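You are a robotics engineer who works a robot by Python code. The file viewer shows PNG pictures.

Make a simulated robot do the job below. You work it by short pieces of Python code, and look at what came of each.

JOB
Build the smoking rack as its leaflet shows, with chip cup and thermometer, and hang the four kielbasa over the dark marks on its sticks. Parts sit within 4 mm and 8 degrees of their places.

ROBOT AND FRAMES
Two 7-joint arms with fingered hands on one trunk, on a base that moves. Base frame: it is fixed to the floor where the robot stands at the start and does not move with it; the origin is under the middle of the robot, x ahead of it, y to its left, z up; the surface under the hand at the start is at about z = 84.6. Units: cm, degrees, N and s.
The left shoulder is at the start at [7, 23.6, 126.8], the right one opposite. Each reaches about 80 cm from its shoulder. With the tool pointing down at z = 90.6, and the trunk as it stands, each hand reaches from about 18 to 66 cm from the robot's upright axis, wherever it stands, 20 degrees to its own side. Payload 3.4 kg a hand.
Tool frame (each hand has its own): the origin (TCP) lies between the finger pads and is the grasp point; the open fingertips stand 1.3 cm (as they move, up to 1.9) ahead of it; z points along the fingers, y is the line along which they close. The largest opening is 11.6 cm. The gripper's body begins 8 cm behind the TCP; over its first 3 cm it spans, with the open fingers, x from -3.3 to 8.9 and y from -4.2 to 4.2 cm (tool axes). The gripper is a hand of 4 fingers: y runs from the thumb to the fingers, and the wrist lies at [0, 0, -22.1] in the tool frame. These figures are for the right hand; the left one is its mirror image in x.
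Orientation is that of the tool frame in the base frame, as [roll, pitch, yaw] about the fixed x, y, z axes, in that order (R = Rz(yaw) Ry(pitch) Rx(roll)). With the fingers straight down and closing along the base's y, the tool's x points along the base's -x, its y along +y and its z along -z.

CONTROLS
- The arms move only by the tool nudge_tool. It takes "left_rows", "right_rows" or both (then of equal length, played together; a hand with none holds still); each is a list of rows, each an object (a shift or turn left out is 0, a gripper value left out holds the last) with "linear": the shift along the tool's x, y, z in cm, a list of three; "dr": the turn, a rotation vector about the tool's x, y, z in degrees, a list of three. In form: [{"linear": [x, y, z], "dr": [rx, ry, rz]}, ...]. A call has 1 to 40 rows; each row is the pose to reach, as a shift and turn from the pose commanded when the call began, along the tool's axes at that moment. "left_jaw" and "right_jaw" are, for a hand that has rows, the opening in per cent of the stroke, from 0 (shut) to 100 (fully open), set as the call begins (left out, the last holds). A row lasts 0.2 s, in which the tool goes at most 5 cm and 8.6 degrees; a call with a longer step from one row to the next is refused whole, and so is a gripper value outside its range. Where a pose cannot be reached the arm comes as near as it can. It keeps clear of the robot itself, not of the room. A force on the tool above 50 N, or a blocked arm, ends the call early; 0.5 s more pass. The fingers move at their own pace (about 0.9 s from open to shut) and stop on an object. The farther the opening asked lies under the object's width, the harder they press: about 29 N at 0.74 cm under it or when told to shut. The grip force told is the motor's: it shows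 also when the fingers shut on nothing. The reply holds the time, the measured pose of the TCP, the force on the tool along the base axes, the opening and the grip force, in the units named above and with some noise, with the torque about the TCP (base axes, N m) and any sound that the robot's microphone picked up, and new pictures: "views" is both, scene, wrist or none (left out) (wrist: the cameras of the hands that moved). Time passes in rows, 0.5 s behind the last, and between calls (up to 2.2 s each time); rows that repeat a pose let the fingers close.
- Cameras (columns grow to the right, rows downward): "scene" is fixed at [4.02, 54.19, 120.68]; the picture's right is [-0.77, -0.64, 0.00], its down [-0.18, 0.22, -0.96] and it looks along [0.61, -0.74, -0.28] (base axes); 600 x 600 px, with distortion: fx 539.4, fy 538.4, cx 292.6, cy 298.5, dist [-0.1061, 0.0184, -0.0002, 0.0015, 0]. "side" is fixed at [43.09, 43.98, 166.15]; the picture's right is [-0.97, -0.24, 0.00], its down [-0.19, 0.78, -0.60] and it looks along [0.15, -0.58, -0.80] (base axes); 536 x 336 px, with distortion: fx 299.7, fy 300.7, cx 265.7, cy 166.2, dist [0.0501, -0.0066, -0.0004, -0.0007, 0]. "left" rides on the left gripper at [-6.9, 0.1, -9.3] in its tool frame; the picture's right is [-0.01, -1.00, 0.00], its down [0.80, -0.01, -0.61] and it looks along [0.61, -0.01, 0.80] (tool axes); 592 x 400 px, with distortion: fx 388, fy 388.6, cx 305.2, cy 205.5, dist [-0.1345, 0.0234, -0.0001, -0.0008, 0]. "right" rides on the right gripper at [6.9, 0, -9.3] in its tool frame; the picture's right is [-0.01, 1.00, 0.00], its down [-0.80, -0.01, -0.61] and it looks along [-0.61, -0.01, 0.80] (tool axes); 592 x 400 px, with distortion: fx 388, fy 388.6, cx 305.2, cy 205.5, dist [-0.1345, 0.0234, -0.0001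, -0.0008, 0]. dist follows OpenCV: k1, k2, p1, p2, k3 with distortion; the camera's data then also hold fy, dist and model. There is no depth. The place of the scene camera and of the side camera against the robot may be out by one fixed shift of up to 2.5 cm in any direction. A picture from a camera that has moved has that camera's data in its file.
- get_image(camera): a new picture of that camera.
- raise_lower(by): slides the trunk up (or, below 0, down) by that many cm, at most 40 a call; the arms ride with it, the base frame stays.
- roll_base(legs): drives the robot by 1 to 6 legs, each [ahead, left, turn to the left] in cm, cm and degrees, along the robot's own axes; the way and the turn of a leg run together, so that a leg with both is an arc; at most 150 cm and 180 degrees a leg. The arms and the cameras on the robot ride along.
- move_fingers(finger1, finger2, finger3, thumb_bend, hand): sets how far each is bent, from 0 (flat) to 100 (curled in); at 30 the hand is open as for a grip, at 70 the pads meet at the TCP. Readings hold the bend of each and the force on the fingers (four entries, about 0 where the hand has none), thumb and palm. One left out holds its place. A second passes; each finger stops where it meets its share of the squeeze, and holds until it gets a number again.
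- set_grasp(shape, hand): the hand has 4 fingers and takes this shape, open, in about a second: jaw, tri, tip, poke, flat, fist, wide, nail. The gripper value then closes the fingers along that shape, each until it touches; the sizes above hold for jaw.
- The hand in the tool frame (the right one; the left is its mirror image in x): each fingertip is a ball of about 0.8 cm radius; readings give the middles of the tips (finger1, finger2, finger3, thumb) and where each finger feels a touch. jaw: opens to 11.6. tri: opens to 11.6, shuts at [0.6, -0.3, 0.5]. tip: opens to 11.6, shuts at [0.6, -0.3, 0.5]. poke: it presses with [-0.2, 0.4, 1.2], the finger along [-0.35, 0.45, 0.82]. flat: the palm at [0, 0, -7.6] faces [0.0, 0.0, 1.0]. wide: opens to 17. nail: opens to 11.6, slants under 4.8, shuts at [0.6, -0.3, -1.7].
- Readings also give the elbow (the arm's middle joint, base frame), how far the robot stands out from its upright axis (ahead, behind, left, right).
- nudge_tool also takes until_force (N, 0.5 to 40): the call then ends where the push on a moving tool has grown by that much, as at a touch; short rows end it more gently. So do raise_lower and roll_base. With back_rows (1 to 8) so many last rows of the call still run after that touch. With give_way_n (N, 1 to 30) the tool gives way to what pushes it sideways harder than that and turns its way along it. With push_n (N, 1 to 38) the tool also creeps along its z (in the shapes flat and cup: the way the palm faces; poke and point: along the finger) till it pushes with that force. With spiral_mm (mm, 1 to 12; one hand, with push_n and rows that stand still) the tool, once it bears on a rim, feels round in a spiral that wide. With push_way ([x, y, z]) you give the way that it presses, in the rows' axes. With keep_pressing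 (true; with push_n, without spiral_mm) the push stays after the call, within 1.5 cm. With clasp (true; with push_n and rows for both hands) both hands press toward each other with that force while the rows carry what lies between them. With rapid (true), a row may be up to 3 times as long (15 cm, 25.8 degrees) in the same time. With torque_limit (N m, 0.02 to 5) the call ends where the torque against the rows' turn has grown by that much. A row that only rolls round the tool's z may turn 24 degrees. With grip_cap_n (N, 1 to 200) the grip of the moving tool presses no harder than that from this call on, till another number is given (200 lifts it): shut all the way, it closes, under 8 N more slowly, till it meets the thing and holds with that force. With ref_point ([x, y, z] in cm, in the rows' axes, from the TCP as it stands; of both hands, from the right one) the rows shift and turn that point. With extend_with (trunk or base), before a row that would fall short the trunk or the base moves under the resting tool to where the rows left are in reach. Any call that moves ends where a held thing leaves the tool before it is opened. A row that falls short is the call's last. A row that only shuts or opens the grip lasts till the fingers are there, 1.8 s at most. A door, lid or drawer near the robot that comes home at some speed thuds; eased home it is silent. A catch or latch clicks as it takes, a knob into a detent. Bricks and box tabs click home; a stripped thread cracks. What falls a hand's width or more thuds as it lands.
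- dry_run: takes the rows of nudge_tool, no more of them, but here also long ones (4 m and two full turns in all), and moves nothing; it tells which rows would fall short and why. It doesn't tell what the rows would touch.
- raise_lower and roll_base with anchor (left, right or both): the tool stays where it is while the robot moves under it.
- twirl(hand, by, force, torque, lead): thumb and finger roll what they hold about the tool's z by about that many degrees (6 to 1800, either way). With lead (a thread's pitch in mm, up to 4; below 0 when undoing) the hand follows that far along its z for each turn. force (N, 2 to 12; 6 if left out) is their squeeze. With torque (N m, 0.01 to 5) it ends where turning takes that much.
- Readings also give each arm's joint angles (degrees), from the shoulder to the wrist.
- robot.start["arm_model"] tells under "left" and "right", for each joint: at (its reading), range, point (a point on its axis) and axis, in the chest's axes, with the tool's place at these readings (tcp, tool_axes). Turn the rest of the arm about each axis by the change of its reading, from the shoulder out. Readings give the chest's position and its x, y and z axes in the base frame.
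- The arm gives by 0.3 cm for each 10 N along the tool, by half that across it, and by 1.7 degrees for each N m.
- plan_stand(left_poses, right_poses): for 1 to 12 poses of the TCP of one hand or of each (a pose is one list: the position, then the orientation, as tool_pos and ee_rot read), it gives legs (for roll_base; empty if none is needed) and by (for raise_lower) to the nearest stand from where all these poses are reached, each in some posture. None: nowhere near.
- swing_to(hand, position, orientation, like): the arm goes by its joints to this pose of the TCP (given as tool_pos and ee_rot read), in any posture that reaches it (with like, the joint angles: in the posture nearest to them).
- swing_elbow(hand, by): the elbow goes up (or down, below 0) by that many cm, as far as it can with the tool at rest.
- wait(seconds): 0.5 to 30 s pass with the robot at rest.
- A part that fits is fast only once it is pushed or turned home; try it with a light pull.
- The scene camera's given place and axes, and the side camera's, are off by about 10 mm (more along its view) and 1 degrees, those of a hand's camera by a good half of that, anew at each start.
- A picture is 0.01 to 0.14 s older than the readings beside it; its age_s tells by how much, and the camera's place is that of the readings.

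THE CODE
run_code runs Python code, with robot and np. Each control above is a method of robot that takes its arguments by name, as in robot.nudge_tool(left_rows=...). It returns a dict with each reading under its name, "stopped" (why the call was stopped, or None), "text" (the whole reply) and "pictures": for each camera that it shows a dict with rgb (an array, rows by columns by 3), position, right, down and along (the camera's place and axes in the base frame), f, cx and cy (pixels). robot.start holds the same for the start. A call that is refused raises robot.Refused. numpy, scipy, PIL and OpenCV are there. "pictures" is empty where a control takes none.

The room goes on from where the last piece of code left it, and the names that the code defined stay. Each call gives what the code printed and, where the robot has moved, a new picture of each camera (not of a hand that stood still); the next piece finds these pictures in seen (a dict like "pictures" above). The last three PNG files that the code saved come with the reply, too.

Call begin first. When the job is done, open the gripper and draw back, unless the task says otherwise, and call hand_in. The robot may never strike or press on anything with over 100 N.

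Request:
begin()

```text
The code runs in /workdir/runs/start0.
time_s: 0.0
left_tool_pos: [43.71, 2.85, 113.54]
left_ee_rot: [179.9, -0.2, -180.0]
left_force: [0.1, 0.4, -0.9]
left_moment: [0.01, -0.02, -0.01]
left_width: 11.59
left_grasp_force: 0.1
left_shape: jaw
left_bend: [30.0, 30.0, 30.0, 30.0]
left_finger forces: [0.0, 0.0, 0.0, 0.0, 0.0, 0.1]
left_fingertips: [[-1.97, 6.53, 0.54], [1.9, 6.6, 0.44], [1.92, -6.59, 0.48], [-1.89, -6.59, 0.45]]
left_joint angles: [99.3, 22.2, -85.0, 96.6, -80.5, 97.4, -14.6]
left_elbow: [33.02, 31.23, 131.23]
right_tool_pos: [40.65, -28.85, 116.47]
right_ee_rot: [-180.0, 0.0, 180.0]
right_force: [0.5, 0.2, 0.0]
right_moment: [-0.03, 0.01, 0.0]
right_width: 11.61
right_grasp_force: 0.0
right_shape: jaw
right_bend: [30.0, 30.0, 30.0, 30.0]
right_finger forces: [0.1, 0.0, 0.0, 0.0, 0.1, 0.1]
right_fingertips: [[1.99, 6.61, 0.51], [-1.86, 6.59, 0.5], [-1.91, -6.6, 0.49], [1.97, -6.56, 0.5]]
right_joint angles: [-18.7, 124.8, 28.6, 115.4, 122.1, -81.3, -52.7]
right_elbow: [14.53, -45.2, 141.83]
trunk travel left (down, up): [-77.5, 16.5]
robot x, y, heading: [0.44, 0.11, -0.1]
stands out: [53.2, 26.3, 37.2, 53.2]
chest position: [0.44, -0.14, 126.94]
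chest axes: [[1.0, 0.0, -0.0026], [0.0, 1.0, 0.0009], [0.0026, -0.0009, 1.0]]
at 0 s; pictures: scene, right, left, side
```

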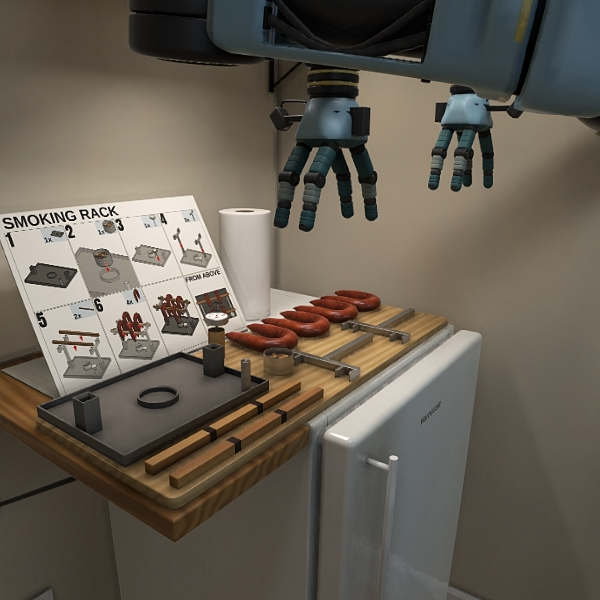

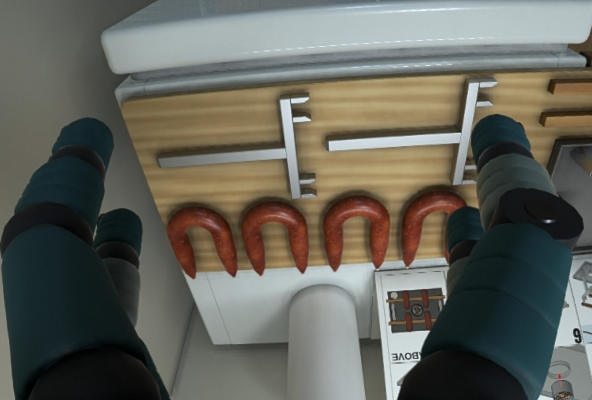

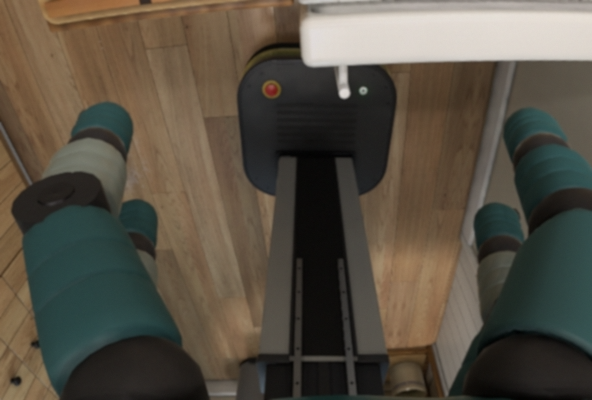

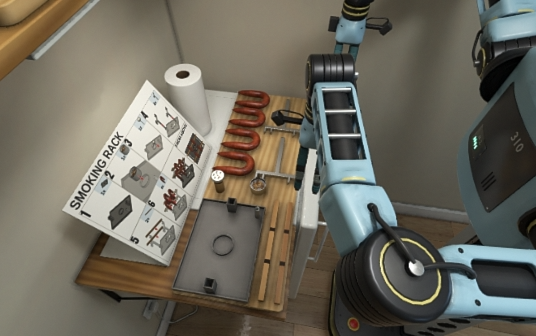

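```python
import numpy as np, cv2
from PIL import Image
print(robot.start.keys())
P=robot.start['pictures']
for k,v in P.items():
    print(k,{a:(b if a!='rgb' else b.shape) for a,b in v.items()})
def crop(rgb,x0,y0,x1,y1,s,name):
    im=Image.fromarray(rgb[y0:y1,x0:x1]).resize((int((x1-x0)*s),int((y1-y0)*s)),Image.LANCZOS)
    im.save(name)
crop(P['scene']['rgb'],0,180,260,410,4,'a.png')
crop(P['scene']['rgb'],20,270,460,540,2.5,'b.png')
crop(P['side']['rgb'],50,60,330,320,4,'c.png')
print(robot.start['arm_model'])
```

```text
dict_keys(['stopped', 'text', 'time_s', 'left_tool_pos', 'left_ee_rot', 'left_force', 'left_moment', 'left_width', 'left_grasp_force', 'left_shape', 'left_bend', 'left_finger forces', 'left_fingertips', 'left_joint angles', 'left_elbow', 'right_tool_pos', 'right_ee_rot', 'right_force', 'right_moment', 'right_width', 'right_grasp_force', 'right_shape', 'right_bend', 'right_finger forces', 'right_fingertips', 'right_joint angles', 'right_elbow', 'trunk travel left (down, up)', 'robot x, y, heading', 'stands out', 'chest position', 'chest axes', 'pictures', 'arm_model'])
scene {'position': array([  4.02,  54.19, 120.68]), 'right': array([-0.7719, -0.6358,  0.    ]), 'down': array([-0.1797,  0.2181, -0.9592]), 'along': array([ 0.6098, -0.7404, -0.2826]), 'f': 539.4, 'cx': 292.6, 'cy': 298.5, 'fy': 538.4, 'dist': array([-0.1061,  0.0184, -0.0002,  0.0015,  0.    ]), 'model': 'radial', 'age_s': 0.026, 'rgb': (600, 600, 3)}
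right {'position': array([ 33.9 , -28.8 , 125.94]), 'right': array([8.9e-03, 1.0e+00, 3.0e-04]), 'down': array([ 0.7958, -0.0073,  0.6056]), 'along': array([ 0.6056, -0.0052, -0.7958]), 'f': 388.0, 'cx': 305.2, 'cy': 205.5, 'fy': 388.6, 'dist': array([-1.345e-01,  2.340e-02, -1.000e-04, -8.000e-04,  0.000e+00]), 'model': 'radial', 'age_s': 0.031, 'rgb': (400, 592, 3)}
left {'position': array([ 50.42,   2.82, 122.72]), 'right': array([ 0.0094, -1.    , -0.0012]), 'down': array([-0.7952, -0.0082,  0.6063]), 'along': array([-0.6063, -0.0047, -0.7952]), 'f': 388.0, 'cx': 305.2, 'cy': 205.5, 'fy': 388.6, 'dist': array([-1.345e-01,  2.340e-02, -1.000e-04, -8.000e-04,  0.000e+00]), 'model': 'radial', 'age_s': 0.032, 'rgb': (400, 592, 3)}
side {'position': array([ 43.09,  43.98, 166.15]), 'right': array([-0.9698, -0.2438,  0.    ]), 'down': array([-0.1949,  0.7754, -0.6007]), 'along': array([ 0.1464, -0.5825, -0.7995]), 'f': 299.7, 'cx': 265.7, 'cy': 166.2, 'fy': 300.7, 'dist': array([ 0.0501, -0.0066, -0.0004, -0.0007,  0.    ]), 'model': 'radial', 'age_s': 0.029, 'rgb': (336, 536, 3)}
{'left': {'at': [99.28, 22.23, -84.96, 96.61, -80.5, 97.41, -14.63], 'range': [[-66.0, 170.0], [-23.0, 147.0], [-147.0, 147.0], [2.0, 144.0], [-164.0, 164.0], [-115.0, 115.0], [-172.0, 172.0]], 'point': [[6.67, 17.04, 0.01], [6.67, 23.73, 0.0], [14.16, 26.83, 1.25], [32.67, 31.43, 4.57], [37.82, 22.89, 6.32], [42.97, 3.09, 9.02], [43.0, 3.08, 3.52]], 'axis': [[0.0, -1.0, 0.0009], [-0.1638, 0.0009, 0.9865], [-0.9132, -0.3784, -0.1512], [0.1959, -0.0823, -0.9772], [-0.2499, 0.9594, -0.1309], [0.9676, 0.2526, 0.0038], [-0.0042, 0.001, 1.0]], 'slides': [False, False, False, False, False, False, False], 'tcp': [43.07, 3.07, -13.12], 'tool_axes': [[-1.0, 0.0, -0.0042], [0.0, 1.0, -0.001], [0.0042, -0.001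, -1.0]]}, 'right': {'at': [-18.72, 124.78, 28.65, 115.39, 122.15, -81.34, -52.68], 'range': [[-66.0, 170.0], [-23.0, 147.0], [-147.0, 147.0], [2.0, 144.0], [-164.0, 164.0], [-115.0, 115.0], [-172.0, 172.0]], 'point': [[6.67, -16.8, 0.04], [6.67, -23.49, 0.05], [8.16, -30.23, 4.49], [14.39, -45.16, 15.13], [23.68, -41.13, 15.21], [39.92, -28.76, 12.16], [39.94, -28.77, 6.66]], 'axis': [[0.0, -1.0, 0.0009], [-0.9479, 0.0003, 0.3185], [0.1817, -0.8208, 0.5415], [-0.2248, 0.5014, 0.8355], [0.7869, 0.5991, -0.1478], [0.6062, -0.7953, 0.0035], [0.0044, -0.0011, -1.0]], 'slides': [False, False, False, False, False, False, False], 'tcp': [40.01, -28.79, -9.98], 'tool_axes': [[-1.0, 0.0002, -0.0044], [0.0002, 1.0, -0.0011], [0.0044, -0.0011, -1.0]]}}
at 0 s; pictures: a.png, b.png, c.png
```

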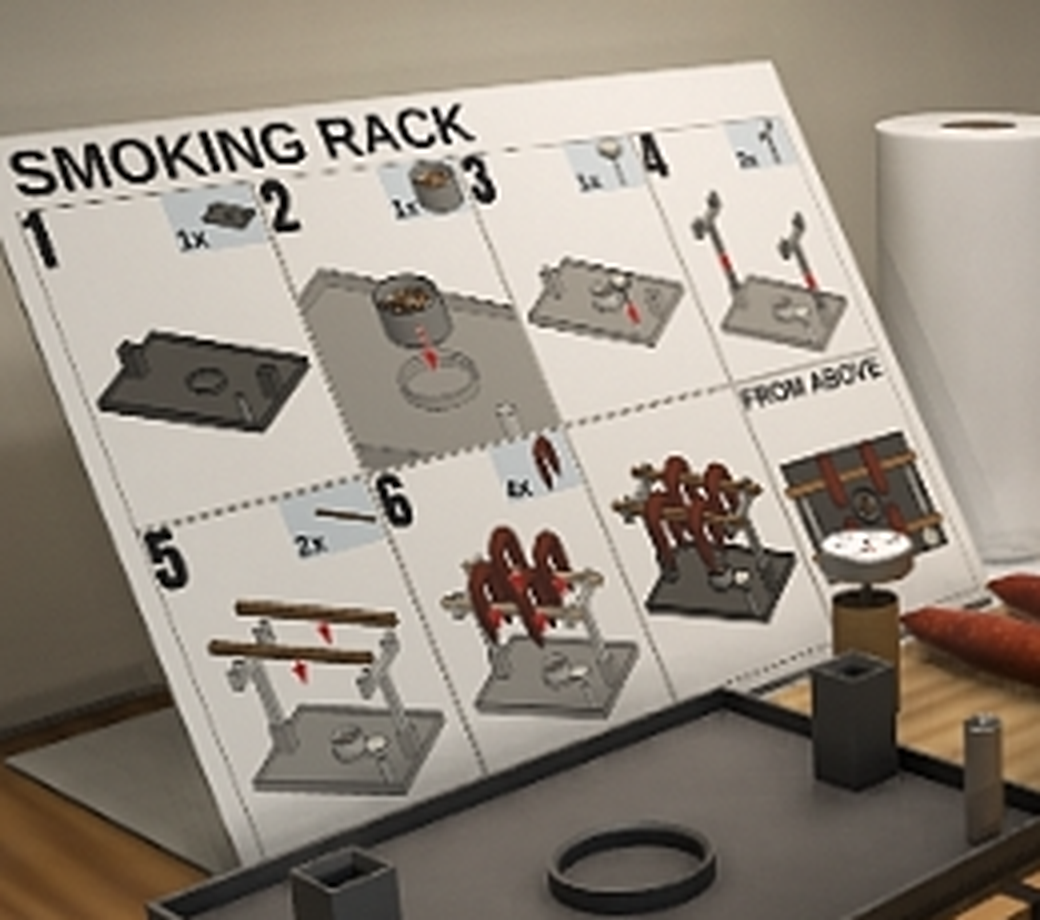

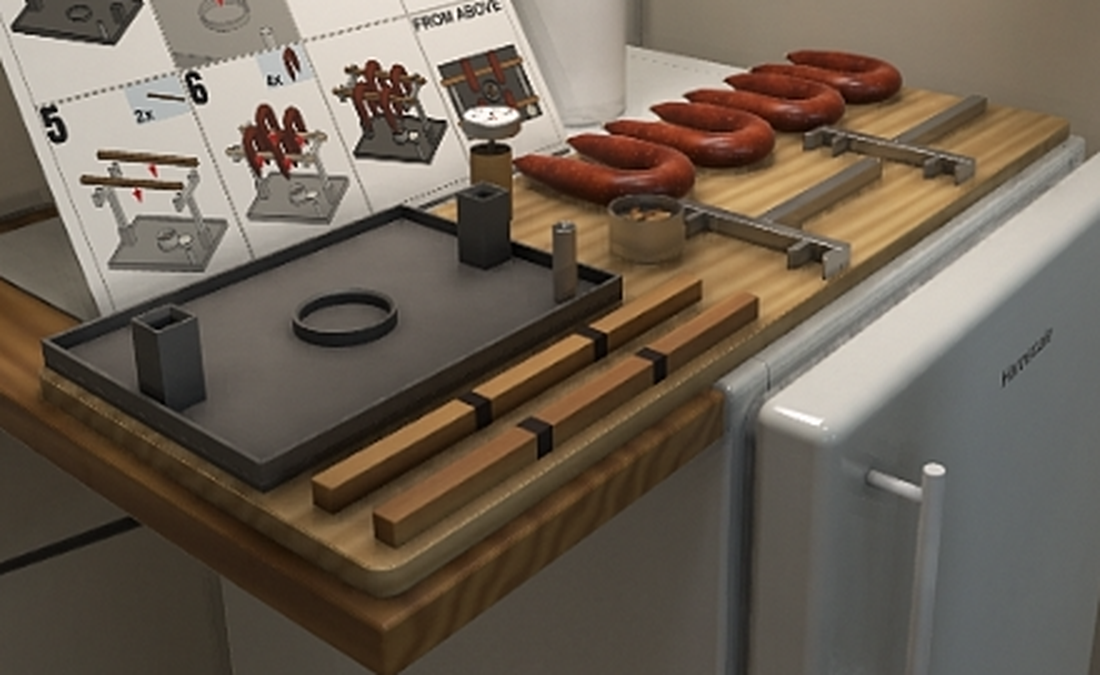

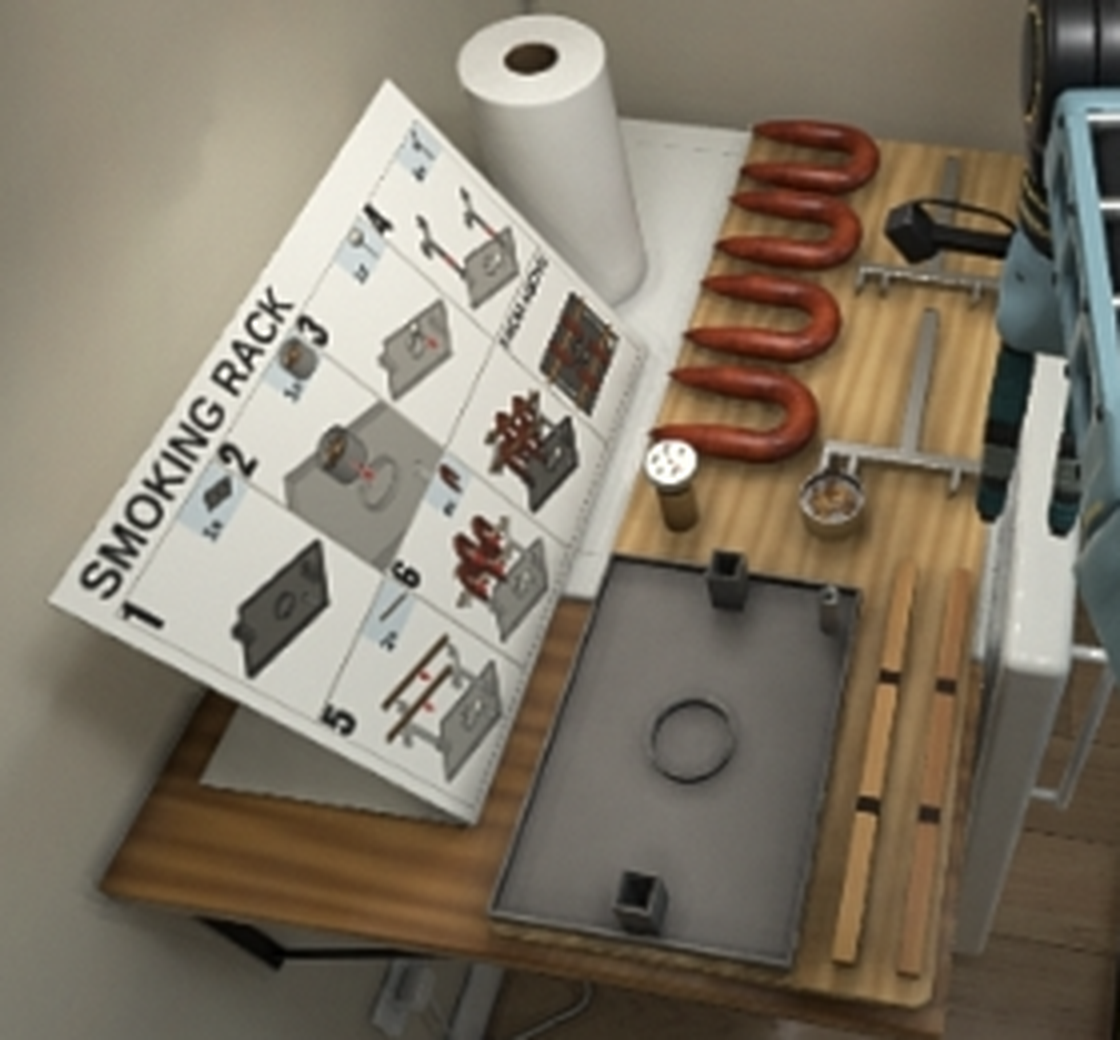

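```python
from scipy.spatial.transform import Rotation as Rot
from scipy.optimize import least_squares
def Kmat(p): return np.array([[p['f'],0,p['cx']],[0,p.get('fy',p['f']),p['cy']],[0,0,1.]])
def camR(p):
    M=np.array([p['right'],p['down'],p['along']],float).T
    U,_,Vt=np.linalg.svd(M); return U@Vt
def ray(p,u,v):
    n=cv2.undistortPointsIter(np.array([[[u,v]]],float),Kmat(p),np.array(p['dist'],float),None,None,(3,50,1e-9))[0,0]
    d=camR(p)@np.array([n[0],n[1],1.]); return np.array(p['position'],float),d/np.linalg.norm(d)
def onz(p,u,v,z):
    o,d=ray(p,u,v); return o+d*(z-o[2])/d[2]
def proj(p,X):
    X=np.atleast_2d(np.array(X,float)); Xc=(X-np.array(p['position']))@camR(p)
    uv,_=cv2.projectPoints(Xc,np.zeros(3),np.zeros(3),Kmat(p),np.array(p['dist'],float)); return uv[:,0,:]
def tri(obs):
    A=np.zeros((3,3));b=np.zeros(3);rs=[]
    for p,u,v in obs:
        o,d=ray(p,u,v); M=np.eye(3)-np.outer(d,d); A+=M;b+=M@o; rs.append((o,M))
    X=np.linalg.solve(A,b); return X,[round(float(np.linalg.norm(M@(X-o))),2) for o,M in rs]
np.set_printoptions(precision=2,suppress=True,linewidth=160)
S0=P['scene'];D0=P['side'];R0=P['right']
def b_(x,y): return (20+x/2.5,270+y/2.5)
def c_(x,y): return (50+x/4,60+y/4)
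pts={'sockL top':(b_(164,316),c_(637,887)),'sockR top':(b_(483,192),c_(727,563)),'ring':(b_(345,311),c_(692,738)),'thermo top':(b_(491,116),c_(671,462)),'tube top':(b_(565,226),c_(830,594)),'cup top':(b_(646,208),c_(833,494)),
'tray FL':(b_(263,465),c_(792,963)),'tray BL':(b_(43,341),c_(492,915)),'tray BR':(b_(404,207),c_(612,556)),'tray FR':(b_(621,277),c_(860,592)),
'stick1 L':(b_(323,482),c_(845,958)),'stick1 R':(b_(693,280),c_(905,565)),'stick2 L':(b_(383,516),c_(909,970)),'stick2 R':(b_(748,295),c_(960,568)),
'leaf top R':((193,195),c_(387,80)),'towel top':((245,211),c_(531,58))}
for k,(a,c) in pts.items():
    print(k,*tri([(S0,*a),(D0,*c)]))
for k,uv in {'post2 foot':(160,161),'post2 T':(290,152),'post1 foot':(329,144),'post1 T':(465,138),'s4':(197,215),'s3':(272,210),'s2':(356,205),'s1':(437,200)}.items():
    print(k,onz(R0,*uv,86))
crop(R0['rgb'],100,50,592,400,2.3,'a.png')
```

```text
sockL top [61.4  25.58 90.68] [0.72, 0.72]
sockR top [63.36  2.42 89.75] [0.61, 0.61]
ring [62.24 14.33 86.42] [0.75, 0.75]
thermo top [69.61 -4.   91.72] [0.74, 0.74]
tube top [55.36  3.24 89.93] [0.53, 0.53]
cup top [57.88 -6.83 87.23] [0.52, 0.52]
tray FL [51.51 26.77 87.03] [0.58, 0.58]
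tray BL [70.39 28.27 87.19] [0.9, 0.9]
tray BR [73.08  1.5  85.8 ] [0.98, 0.98]
tray FR [53.76  0.4  86.11] [0.64, 0.64]
stick1 L [48.43 25.73 86.98] [0.55, 0.55]
stick1 R [51.04 -3.06 85.47] [0.63, 0.63]
stick2 L [44.48 25.49 86.93] [0.48, 0.48]
stick2 R [46.98 -3.52 85.64] [0.4, 0.4]
leaf top R [ 95.32 -21.22 109.22] [1.21, 1.21]
towel top [ 89.15 -31.04 105.27] [1.01, 1.01]
post2 foot [ 57.36 -46.59  86.  ]
post2 T [ 56.4  -30.77  86.  ]
post1 foot [ 55.38 -26.22  86.  ]
post1 T [ 54.54 -10.24  86.  ]
s4 [ 65.75 -43.48  86.  ]
s3 [ 64.99 -33.4   86.  ]
s2 [ 64.27 -22.48  86.  ]
s1 [ 63.55 -11.9   86.  ]
at 0 s; pictures: a.png
```

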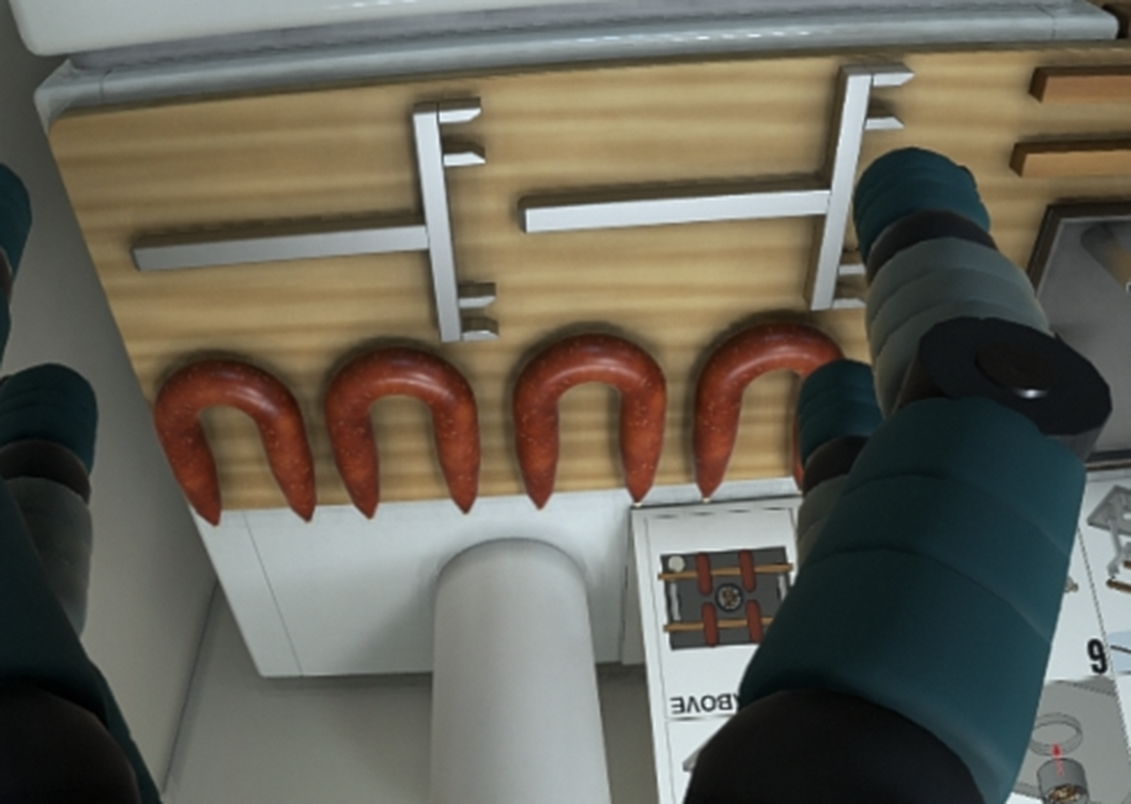

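```python
L0=P['left']
for k,uv in {'wall floor a':(497,65),'wall floor b':(470,215),'base front':(270,57),'base front r':(390,70)}.items(): print(k,onz(L0,*uv,0 if 'wall' in k else 20))
for k,uv in {'door corner':(305,65),'door far':(590,60),'handle top':(345,92)}.items(): print(k,onz(L0,*uv,82))
print('door corner',tri([(S0,335,436),(D0,*c_(1030,668))]))
print('handle',tri([(S0,393,458),(L0,345,92)]))
def pose(r,h): return np.array(r[h+'_tool_pos'],float),Rot.from_euler('xyz',r[h+'_ee_rot'],degrees=True).as_matrix()
last=robot.start
def eul(R): return [float(a) for a in Rot.from_matrix(R).as_euler('xyz',degrees=True)]
def Rz(a): return Rot.from_euler('z',a,degrees=True).as_matrix()
def Ry(a): return Rot.from_euler('y',a,degrees=True).as_matrix()
def Rx(a): return Rot.from_euler('x',a,degrees=True).as_matrix()
DOWN=np.diag([-1.,1,-1])
CMD={h:pose(last,h) for h in('left','right')}
def mkrows(h,wps,step=3.5,astep=6.5,start=None):
    p0,R0_=start or CMD[h]; rows=[]; pa,Ra=p0,R0_
    for pb,Rb in wps:
        pb=np.array(pb,float); rv=Rot.from_matrix(Ra.T@Rb).as_rotvec()
        n=max(1,int(np.ceil(max(np.linalg.norm(pb-pa)/step,np.degrees(np.linalg.norm(rv))/astep))))
        for i in range(1,n+1):
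            t=i/n; p=pa+(pb-pa)*t; R=Ra@Rot.from_rotvec(rv*t).as_matrix()
            rows.append({'linear':[float(a) for a in R0_.T@(p-p0)],'dr':[float(a) for a in np.degrees(Rot.from_matrix(R0_.T@R).as_rotvec())]})
        pa,Ra=pb,Rb
    return rows
def brief(r,h):
    print(h,'pos',r[h+'_tool_pos'],'rot',r[h+'_ee_rot'],'F',r[h+'_force'],'M',r[h+'_moment'],'w',r[h+'_width'],'g',r[h+'_grasp_force'],'| q',r[h+'_joint angles'],'elb',r[h+'_elbow'],'| stop:',r['stopped'])
def dry(h,wps,start=None):
    rows=mkrows(h,wps,step=400,astep=170)
    r=robot.dry_run(**{h+'_rows':rows}); print(r['text']); return r
dry('left',[([45,14,116],DOWN@Rz(90)),([45,14,116],DOWN@Rz(180))])
dry('left',[([45,14,116],DOWN@Rz(-90)),([45,14,116],DOWN@Rz(-180))])
dry('right',[([45,-20,116],DOWN@Rz(90)),([45,-20,116],DOWN@Rz(180))])
dry('right',[([45,-20,116],DOWN@Rz(-90)),([45,-20,116],DOWN@Rz(-180))])
```

```text
wall floor a [ 14.84 -59.76   0.  ]
wall floor b [-47.4 -66.5  -0. ]
base front [20.87 11.88 20.  ]
base front r [ 17.91 -20.09  20.  ]
door corner [37.88  2.77 82.  ]
door far [ 39.97 -28.86  82.  ]
handle top [34.96 -1.62 82.  ]
door corner (array([40.29,  1.85, 82.59]), [0.43, 0.43])
handle (array([33.69, -2.2 , 79.8 ]), [0.52, 0.52])
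left hand would fall short: row 2 (row 2: joint 6, 7 at its end (1 is at the shoulder); short by 0.0 cm and 33.0 degrees; another posture of the arm reaches the last pose; with extend_with the robot looks for a place from which the rows are in reach)
left fingertips at the last pose, as now bent (base frame): [[42.9, 7.5, 115.5], [46.7, 7.5, 115.5], [46.7, 20.7, 115.5], [42.9, 20.7, 115.5]]
left hand would fall short: row 2 (row 2: joint 7 at its end (1 is at the shoulder); short by 0.0 cm and 32.0 degrees; another posture of the arm reaches the last pose; with extend_with the robot looks for a place from which the rows are in reach)
left fingertips at the last pose, as now bent (base frame): [[42.9, 7.5, 115.5], [46.7, 7.5, 115.5], [46.7, 20.7, 115.5], [42.9, 20.7, 115.5]]
every row is in reach
right fingertips at the last pose, as now bent (base frame): [[46.7, -26.7, 115.7], [42.9, -26.7, 115.7], [42.9, -13.5, 115.7], [46.7, -13.5, 115.7]]
right hand would fall short: row 2 (row 2: joint 1, 7 at its end (1 is at the shoulder); short by 0.2 cm and 43.0 degrees; another posture of the arm reaches the last pose; with extend_with the robot looks for a place from which the rows are in reach)
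right fingertips at the last pose, as now bent (base frame): [[46.7, -26.7, 115.7], [42.9, -26.7, 115.7], [42.9, -13.5, 115.7], [46.7, -13.5, 115.7]]
at 0 s; pictures: scene, side
```

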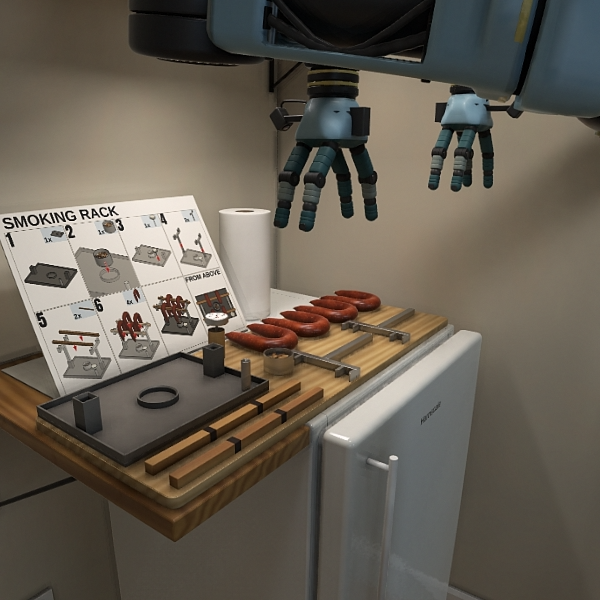

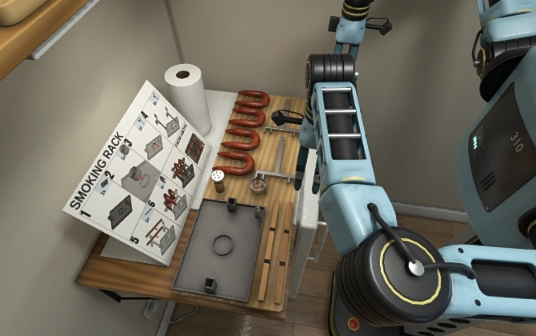

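```python
AM=robot.start['arm_model']
def chest(r): return np.array(r['chest position'],float),np.array(r['chest axes'],float).T
def fk(h,q,ch=None):
    m=AM[h]; R=np.eye(3); t=np.zeros(3); pts=[]
    for i in range(7):
        a=np.array(m['axis'][i]);a=a/np.linalg.norm(a);p=np.array(m['point'][i])
        pts.append(R@p+t)
        Ri=Rot.from_rotvec(a*np.radians(q[i]-m['at'][i])).as_matrix()
        t=R@(p-Ri@p)+t; R=R@Ri
    tcp=R@np.array(m['tcp'])+t; Rt=R@np.array(m['tool_axes']).T
    cp,cR=ch or chest(last)
    return cR@tcp+cp,cR@Rt,(cR@np.array(pts).T).T+cp
def ik(h,p,R,q0,ch=None,w=0.002):
    lo,hi=np.array(AM[h]['range']).T; q0=np.clip(np.array(q0,float),lo+3.1,hi-3.1)
    def f(q):
        a,b,_=fk(h,q,ch); return np.r_[a-p,20*Rot.from_matrix(R.T@b).as_rotvec(),w*(q-q0)]
    s=least_squares(f,q0,bounds=(lo+3,hi-3)); return s.x,np.linalg.norm(s.fun[:6])
PICS={}
def upd(r):
    global last; last=r; return r
def sync(h): CMD[h]=pose(last,h)
def move(h,wps,step=3.5,astep=6.5,jaw=None,views='none',check=True,hold=0,quiet=False,**kw):
    if isinstance(wps,tuple): wps=[wps]
    rows=mkrows(h,wps,step,astep)
    rows+= [rows[-1]]*hold
    assert len(rows)<=40,len(rows)
    if check:
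        t=robot.dry_run(**{h+'_rows':rows})['text']
        if 'every row is in reach' not in t: print('DRY:',t); raise RuntimeError('not reachable')
    a={h+'_rows':rows,'views':views}
    if jaw is not None: a[h+'_jaw']=jaw
    r=upd(robot.nudge_tool(**a,**kw))
    tp,tR=np.array(wps[-1][0],float),wps[-1][1]
    mp,mR=pose(r,h)
    if r['stopped'] or 'push_n' in kw or 'give_way_n' in kw: CMD[h]=(mp,mR)
    else: CMD[h]=(tp,tR)
    if not quiet: brief(r,h); print('   err',mp-tp,np.degrees(Rot.from_matrix(mR@tR.T).as_rotvec()))
    for l in r['text'].split('\n'):
        if 'sound' in l or 'heard' in l: print(l)
    return r
def snap(cam,name=None):
    r=robot.get_image(camera=cam); p=r['pictures'][cam]
    if name: PICS[name]=p
    return p
def big(p,name='a.png',box=None,s=2):
    H,W=p['rgb'].shape[:2]; crop(p['rgb'],*(box or (0,0,W,H)),s,name)
r=move('left',([58,14,110],Ry(-37)@DOWN),views='wrist')
print(r['text'])
print(fk('left',r['left_joint angles'])[0])
PICS['l1']=r['pictures']['left']; big(PICS['l1'])
```

```text
left pos [57.97, 14.01, 110.06] rot [-179.9, 37.1, -179.8] F [0.6, -0.8, -1.2] M [-0.02, 0.0, 0.02] w 11.59 g 0.1 | q [95.3, 43.5, -94.4, 108.7, -121.4, 73.5, -19.2] elb [28.74, 40.54, 128.81] | stop: None
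   err [-0.03  0.01  0.06] [-0.08 -0.1   0.14]
time_s: 2.0
left_tool_pos: [57.97, 14.01, 110.06]
left_ee_rot: [-179.9, 37.1, -179.8]
left_force: [0.6, -0.8, -1.2]
left_moment: [-0.02, 0.0, 0.02]
left_width: 11.59
left_grasp_force: 0.1
left_shape: jaw
left_bend: [30.0, 30.0, 30.0, 30.0]
left_finger forces: [0.0, 0.0, 0.1, 0.0, 0.0, 0.1]
left_fingertips: [[-1.97, 6.53, 0.54], [1.9, 6.6, 0.44], [1.92, -6.59, 0.48], [-1.89, -6.59, 0.45]]
left_joint angles: [95.3, 43.5, -94.4, 108.7, -121.4, 73.5, -19.2]
left_elbow: [28.74, 40.54, 128.81]
right_tool_pos: [40.59, -29.04, 116.7]
right_ee_rot: [179.9, -0.1, 180.0]
right_force: [0.1, 0.2, -0.3]
right_moment: [-0.05, 0.0, -0.02]
right_width: 11.61
right_grasp_force: 0.1
right_shape: jaw
right_bend: [30.0, 30.0, 30.0, 30.0]
right_finger forces: [0.1, 0.0, 0.0, 0.0, 0.1, 0.0]
right_fingertips: [[1.99, 6.61, 0.51], [-1.86, 6.59, 0.5], [-1.91, -6.6, 0.49], [1.97, -6.56, 0.5]]
right_joint angles: [-18.8, 124.9, 28.7, 115.3, 122.3, -81.4, -52.7]
right_elbow: [14.53, -45.2, 141.83]
left joints allow a turn about the tool's z of: [160.0, -230.0]
trunk travel left (down, up): [-77.5, 16.5]
robot x, y, heading: [0.44, 0.11, -0.1]
stands out: [60.8, 26.3, 46.6, 53.1]
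chest position: [0.43, -0.11, 126.94]
chest axes: [[1.0, 0.0, -0.0025], [0.0, 1.0, 0.0007], [0.0025, -0.0007, 1.0]]
[ 57.65  14.04 110.26]
at 2 s; pictures: scene, left, side, a.png
```

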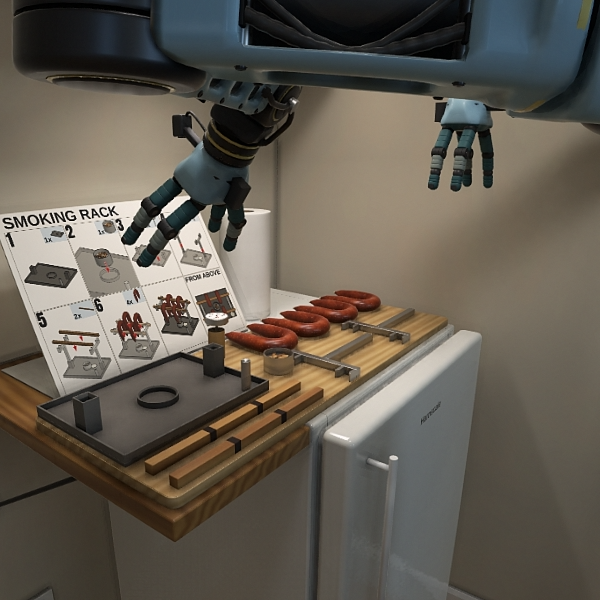

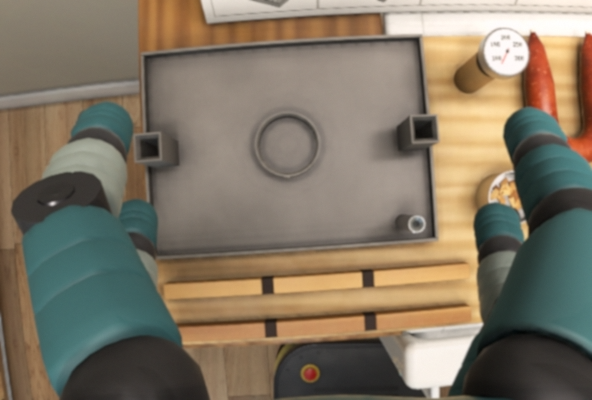

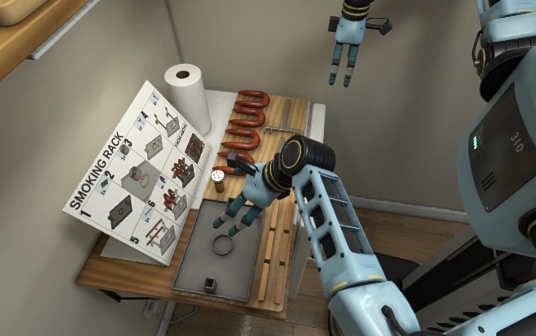

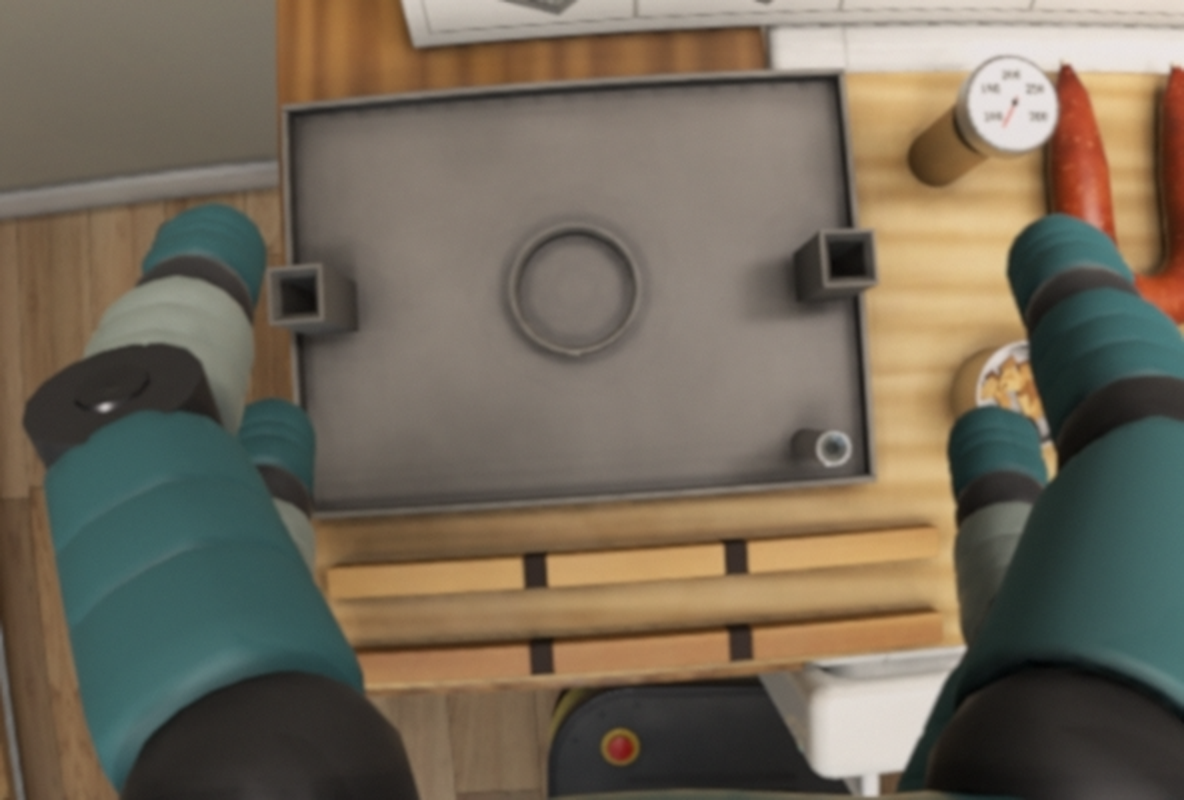

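```python
r=move('left',([68,10,106],Rz(4)@Ry(-85)@DOWN),views='wrist')
PICS['leaf1']=r['pictures']['left']; big(PICS['leaf1'],'a.png')
r=move('left',([70,-8,104],Rz(0)@Ry(-85)@DOWN),views='wrist')
PICS['leaf2']=r['pictures']['left']; big(PICS['leaf2'],'b.png')
```

```text
DRY: left hand would fall short: row 8 (row 8: joint 3, 5 at its end (1 is at the shoulder); short by 1.5 cm and 6.0 degrees; another posture of the arm reaches the last pose; with extend_with the robot looks for a place from which the rows are in reach)
left fingertips at the last pose, as now bent (base frame): [[68.0, 16.7, 107.9], [67.7, 16.7, 104.1], [68.6, 3.5, 104.1], [69.0, 3.6, 107.9]]
Traceback (most recent call last):
  File "code5", line 2, in <module>
    r=move('left',([68,10,106],Rz(4)@Ry(-85)@DOWN),views='wrist')
  File "code4", line 30, in move
    if 'every row is in reach' not in t: print('DRY:',t); raise RuntimeError('not reachable')
                                                          ^^^^^^^^^^^^^^^^^^^^^^^^^^^^^^^^^^^
RuntimeError: not reachable
at 2 s; pictures: scene, side
```

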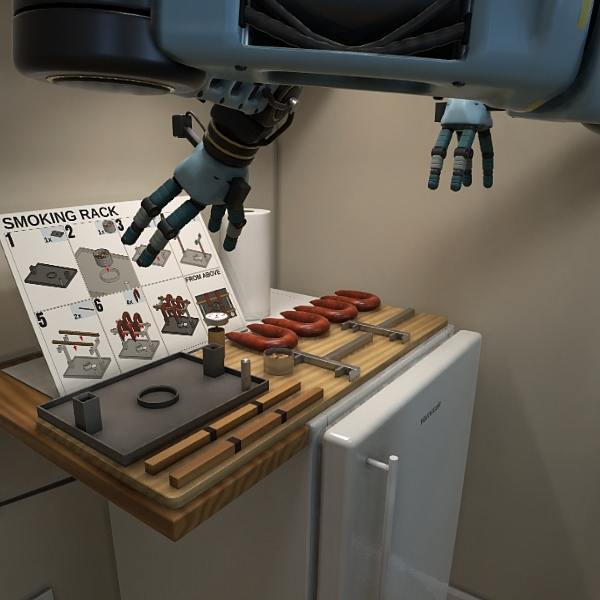

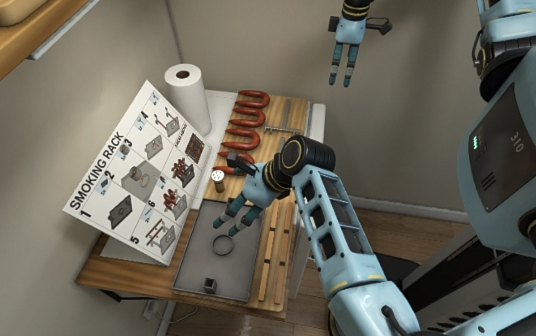

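```python
l1=PICS['l1']
X,e=tri([(L0,271,89),(l1,310,373.5)]);print('estop',X,e)
zb=X[2]-2
for uv in [(270,58),(250,66),(240,90),(240,150),(255,185),(390,75),(395,110),(392,170),(280,157),(350,157)]: print(uv,onz(L0,*uv,zb))
print('bumper',onz(L0,280,45,6),onz(L0,255,52,6))
print('door',tri([(L0,308,62),(l1,410,385)]))
print('handle bottom', onz(L0,342,68,60))
def toolR(z,x):
    z=np.array(z,float);z/=np.linalg.norm(z);x=np.array(x,float);x-=z*(x@z);x/=np.linalg.norm(x);return np.array([x,np.cross(z,x),z]).T
A=Rz(5)
tests={'thermo':([69.6,-4,92],A@DOWN),'tube':([55.4,3.2,96],A@DOWN),'ring':([62.2,14.3,87.5],A@DOWN),
'post2':([56.7,-35,85.5],A@toolR([0,0,-1],[0,1,0])),'post1':([55,-15,85.5],A@toolR([0,0,-1],[0,1,0])),
'sockL':([61.4,25.6,98],A@toolR([0,1,0],[0,0,1])),'sockL up':([61.4,25.6,105],A@toolR([0,1,0],[0,0,1])),'sockR':([63.4,2.4,98],A@toolR([0,1,0],[0,0,1])),
's4':([70,-43,86],A@toolR([.82,0,-.57],[0,0,1])),'s1':([68,-12,86],A@toolR([.82,0,-.57],[0,0,1])),
'hangfar':([67.5,19,102],A@toolR([0,.57,-.82],[0,0,1]))}
rng=np.random.default_rng(0)
def bestik(h,p,R,ch,n=6):
    lo,hi=np.array(AM[h]['range']).T; out=[]
    for i in range(n):
        q,e=ik(h,np.array(p,float),R,rng.uniform(lo,hi)*0.6+0.4*(lo+hi)/2,ch)
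        out.append((e,q))
    out.sort(key=lambda a:a[0]); return out
for bx,by,th,dz in [(8,0,0,-12),(8,8,0,-12),(7,6,15,-12)]:
    ch=(np.array([bx,by,126.9+dz]),Rz(th)); print(bx,by,th,dz)
    for k,(p,R) in tests.items():
        e,q=bestik('right',p,R,ch,3)[0]; print('  ',k,round(e,2),q.round(0),fk('right',q,ch)[2][3])
```

```text
estop [13.13 11.68 22.71] [0.05, 0.05]
(270, 58) [20.81 11.83 20.71]
(250, 66) [18.69 17.19 20.71]
(240, 90) [12.06 20.38 20.71]
(240, 150) [-6.66 21.96 20.71]
(255, 185) [-19.32  18.28  20.71]
(390, 75) [ 16.77 -20.1   20.71]
(395, 110) [  6.73 -22.81  20.71]
(392, 170) [-13.2  -24.69  20.71]
(280, 157) [-9.01 10.01 20.71]
(350, 157) [ -8.77 -11.19  20.71]
bumper [20.39 10.05  6.  ] [18.33 17.51  6.  ]
door (array([38.25,  2.4 , 81.85]), [0.11, 0.11])
handle bottom [30.7  -3.27 60.  ]
8 0 0 -12
   thermo 0.2 [  94.  -16. -144.   12.  -35.   84.  108.] [ 40.59 -14.31 114.6 ]
   tube 0.0 [  72.    2.  -61.   77. -116.  112.  151.] [ 41.2  -21.77 107.92]
   ring 2.76 [ 83. -20. -90.  33.  84. -80. -41.] [ 39.22 -11.43 112.03]
   post2 0.0 [ 47.  57. -46.  92.  69. -97.  20.] [ 28.15 -45.4  105.21]
   post1 4.3 [ 17. -20.  -1. 105. 158. 112. 169.] [ 25.05 -14.09  91.28]
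   sockL 0.2 [ 65. -20. -58.  18. 142. -60. -13.] [ 37.9  -11.84 105.94]
   sockL up 0.0 [  84.  -10. -105.   37.   19.   50.  163.] [ 40.94 -16.12 111.48]
   sockR 0.0 [ 42. -12.  12.  56.  74. -99.   7.] [ 34.89 -18.54  96.97]
   s4 0.0 [ 12.  36.   6.  87.  46. -49.  75.] [ 22.15 -39.7   94.02]
   s1 0.06 [ 105.   25. -139.  104. -161.   50.   31.] [ 39.91 -33.41 119.54]
   hangfar 2.7 [ 94. -20. -87.  17. 120. -71.  30.] [ 39.3  -11.43 117.07]
8 8 0 -12
   thermo 0.01 [ 84.   9. -76.  41.  76. -94. -65.] [ 42.05 -16.99 112.79]
   tube 0.0 [  81.   21.  -73.   90.   81. -103.  -29.] [ 40.96 -22.82 111.56]
   ring 0.0 [  88.  -12. -102.   39.  -82.   82.  135.] [ 40.82  -7.07 113.67]
   post2 0.0 [ 83.  69. -94.  83.  89. -79.  10.] [ 27.16 -39.94 113.32]
   post1 0.0 [  37.   36.  -33.  102.   51. -112.   31.] [ 30.46 -30.26  97.94]
   sockL 0.0 [  78.    4. -106.   49. -161.  -52.  -26.] [ 41.41 -14.83 108.54]
   sockL up 0.0 [ 46. -16. -14.  58.  85. -75.  17.] [35.47 -7.25 98.95]
   sockR 0.0 [  43.   -3.   14.   56.   81. -105.    8.] [ 35.26 -14.86  96.72]
   s4 0.0 [ 55.  -1.  75.  72.   1. -75.  12.] [ 37.59 -17.69  99.91]
   s1 0.0 [  8.   7.  -8. 107.   4. -60.  96.] [ 21.54 -18.29  88.46]
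   hangfar 0.3 [  98.  -16. -114.   12.  -30.   79. -160.] [ 40.09  -5.28 117.46]
7 6 15 -12
   thermo 0.0 [  63.   28.  -42.   67.   53. -109.  -58.] [ 44.97 -19.86 105.73]
   tube 0.0 [  67.   37.  -57.  103.   76. -112.  -22.] [ 44.65 -23.23 107.42]
   ring 0.0 [  53.   -3.  -31.   64.   24. -112.  -49.] [ 41.25  -5.95 100.69]
   post2 0.0 [  50.   94.  -65.   96.  -89.   75. -167.] [ 27.88 -41.17 115.47]
   post1 0.0 [ 48.  73. -57. 114.  77. -88.  48.] [ 34.42 -37.42 109.44]
   sockL 0.0 [  94.   22. -131.   70. -125.  -51.  -49.] [ 47.01 -15.96 114.8 ]
   sockL up 0.0 [ 37.  -3.  -8.  78.  84. -72.  26.] [37.12 -8.3  94.89]
   sockR 0.0 [ 66.  60. -86.  76.   2.  64. 158.] [ 39.71 -32.48 108.44]
   s4 0.0 [ 91.  18. 121.  84. -36. -73. -26.] [ 46.75 -18.71 113.9 ]
   s1 0.0 [  5. -20.  24. 119.  -1. -62.  66.] [21.99 -5.77 89.14]
   hangfar 0.0 [ 81.  17. -59.  55.  91. -83.  45.] [ 46.84 -13.36 112.14]
at 2 s; pictures: none, as the robot has not moved
```

```python
r=upd(robot.roll_base(legs=[[0,6,12],[9,-1,0]]))
print(r['text']); sync('left');sync('right')
print(r['pictures']['scene']['position'])
```

```text
time_s: 4.8
left_tool_pos: [61.91, 32.42, 109.93]
left_ee_rot: [-179.8, 37.1, -168.1]
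left_force: [-0.2, 0.3, 0.2]
left_moment: [-0.01, 0.01, 0.03]
left_width: 11.59
left_grasp_force: 0.1
left_shape: jaw
left_bend: [30.0, 30.0, 30.0, 30.0]
left_finger forces: [0.1, 0.1, 0.1, 0.1, 0.0, 0.1]
left_fingertips: [[-1.97, 6.53, 0.54], [1.9, 6.6, 0.44], [1.92, -6.59, 0.48], [-1.89, -6.59, 0.45]]
left_joint angles: [95.3, 43.5, -94.4, 108.6, -121.4, 73.4, -19.2]
left_elbow: [28.19, 52.19, 128.38]
right_tool_pos: [53.85, -13.17, 116.66]
right_ee_rot: [179.9, 0.0, -168.3]
right_force: [-0.2, -0.2, -0.4]
right_moment: [0.0, -0.03, 0.0]
right_width: 11.61
right_grasp_force: 0.1
right_shape: jaw
right_bend: [30.0, 30.0, 30.0, 30.0]
right_finger forces: [0.1, 0.0, 0.0, 0.0, 0.0, 0.1]
right_fingertips: [[1.99, 6.61, 0.51], [-1.86, 6.59, 0.5], [-1.91, -6.6, 0.49], [1.97, -6.56, 0.5]]
right_joint angles: [-18.8, 124.8, 28.7, 115.2, 122.3, -81.4, -52.8]
right_elbow: [31.95, -34.43, 141.99]
trunk travel left (down, up): [-77.5, 16.5]
robot x, y, heading: [8.13, 7.36, 11.8]
stands out: [60.8, 26.3, 46.6, 53.1]
chest position: [8.43, 6.91, 126.89]
chest axes: [[0.979, 0.2037, -0.0017], [-0.2037, 0.979, 0.0003], [0.0017, 0.0001, 1.0]]
[  4.02  54.19 120.68]
at 5 s; pictures: scene, right, left, side
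```

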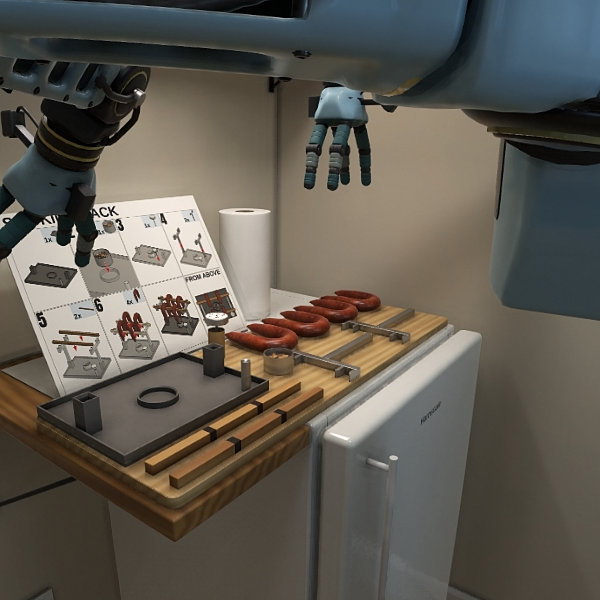

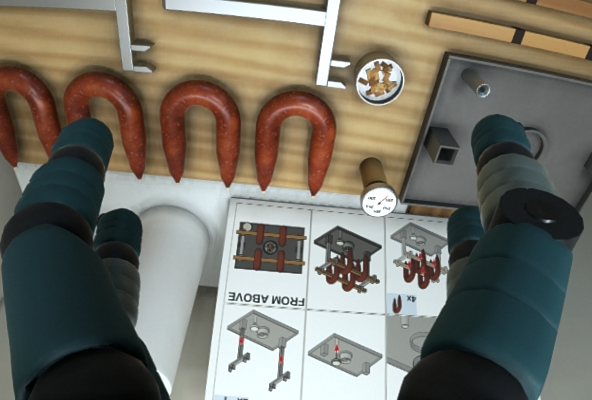

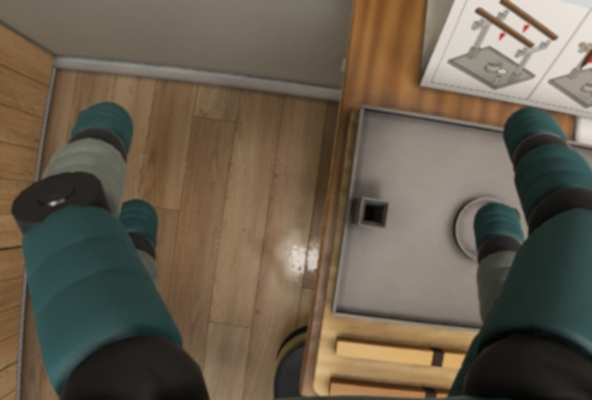

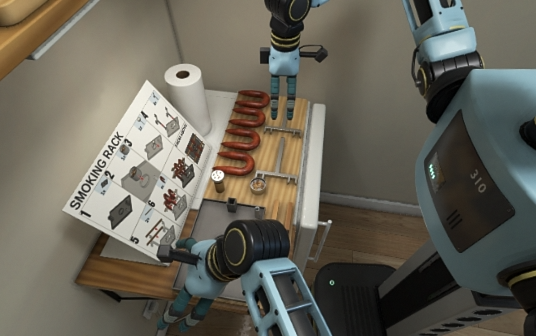

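```python
PICS['r1']=seen['right'];PICS['l2']=seen['left']
r=move('right',([72,-10,103],Rz(5)@Ry(-20)@DOWN),views='wrist')
p=PICS['leaf1']=r['pictures']['right']; Image.fromarray(p['rgb'][::-1,::-1]).resize((1184,800),Image.LANCZOS).save('a.png')
r=move('right',([71,3,103],Rz(12)@Ry(-20)@DOWN),views='wrist')
p=PICS['leaf2']=r['pictures']['right']; Image.fromarray(p['rgb'][::-1,::-1]).resize((1184,800),Image.LANCZOS).save('b.png')
```

```text
right pos [71.88, -9.86, 102.99] rot [180.0, 19.8, -174.8] F [0.2, 0.6, -1.4] M [-0.01, 0.01, 0.0] w 11.61 g 0.1 | q [-54.7, 140.3, 33.1, 91.1, 103.6, -45.4, -43.9] elb [42.32, -26.73, 137.77] | stop: None
   err [-0.12  0.14 -0.01] [-0.02  0.2   0.2 ]
DRY: right hand would fall short: row 4 (row 4: joint 1, 2 at its end (1 is at the shoulder); short by 3.3 cm and 2.0 degrees; another posture of the arm reaches the last pose; with extend_with the robot looks for a place from which the rows are in reach)
right fingertips at the last pose, as now bent (base frame): [[67.9, 9.1, 101.9], [71.4, 9.8, 103.2], [74.1, -3.1, 103.2], [70.6, -3.8, 101.9]]
Traceback (most recent call last):
  File "code8", line 5, in <module>
    r=move('right',([71,3,103],Rz(12)@Ry(-20)@DOWN),views='wrist')
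  File "code4", line 30, in move
    if 'every row is in reach' not in t: print('DRY:',t); raise RuntimeError('not reachable')
                                                          ^^^^^^^^^^^^^^^^^^^^^^^^^^^^^^^^^^^
RuntimeError: not reachable
at 7 s; pictures: scene, right, side, a.png
```

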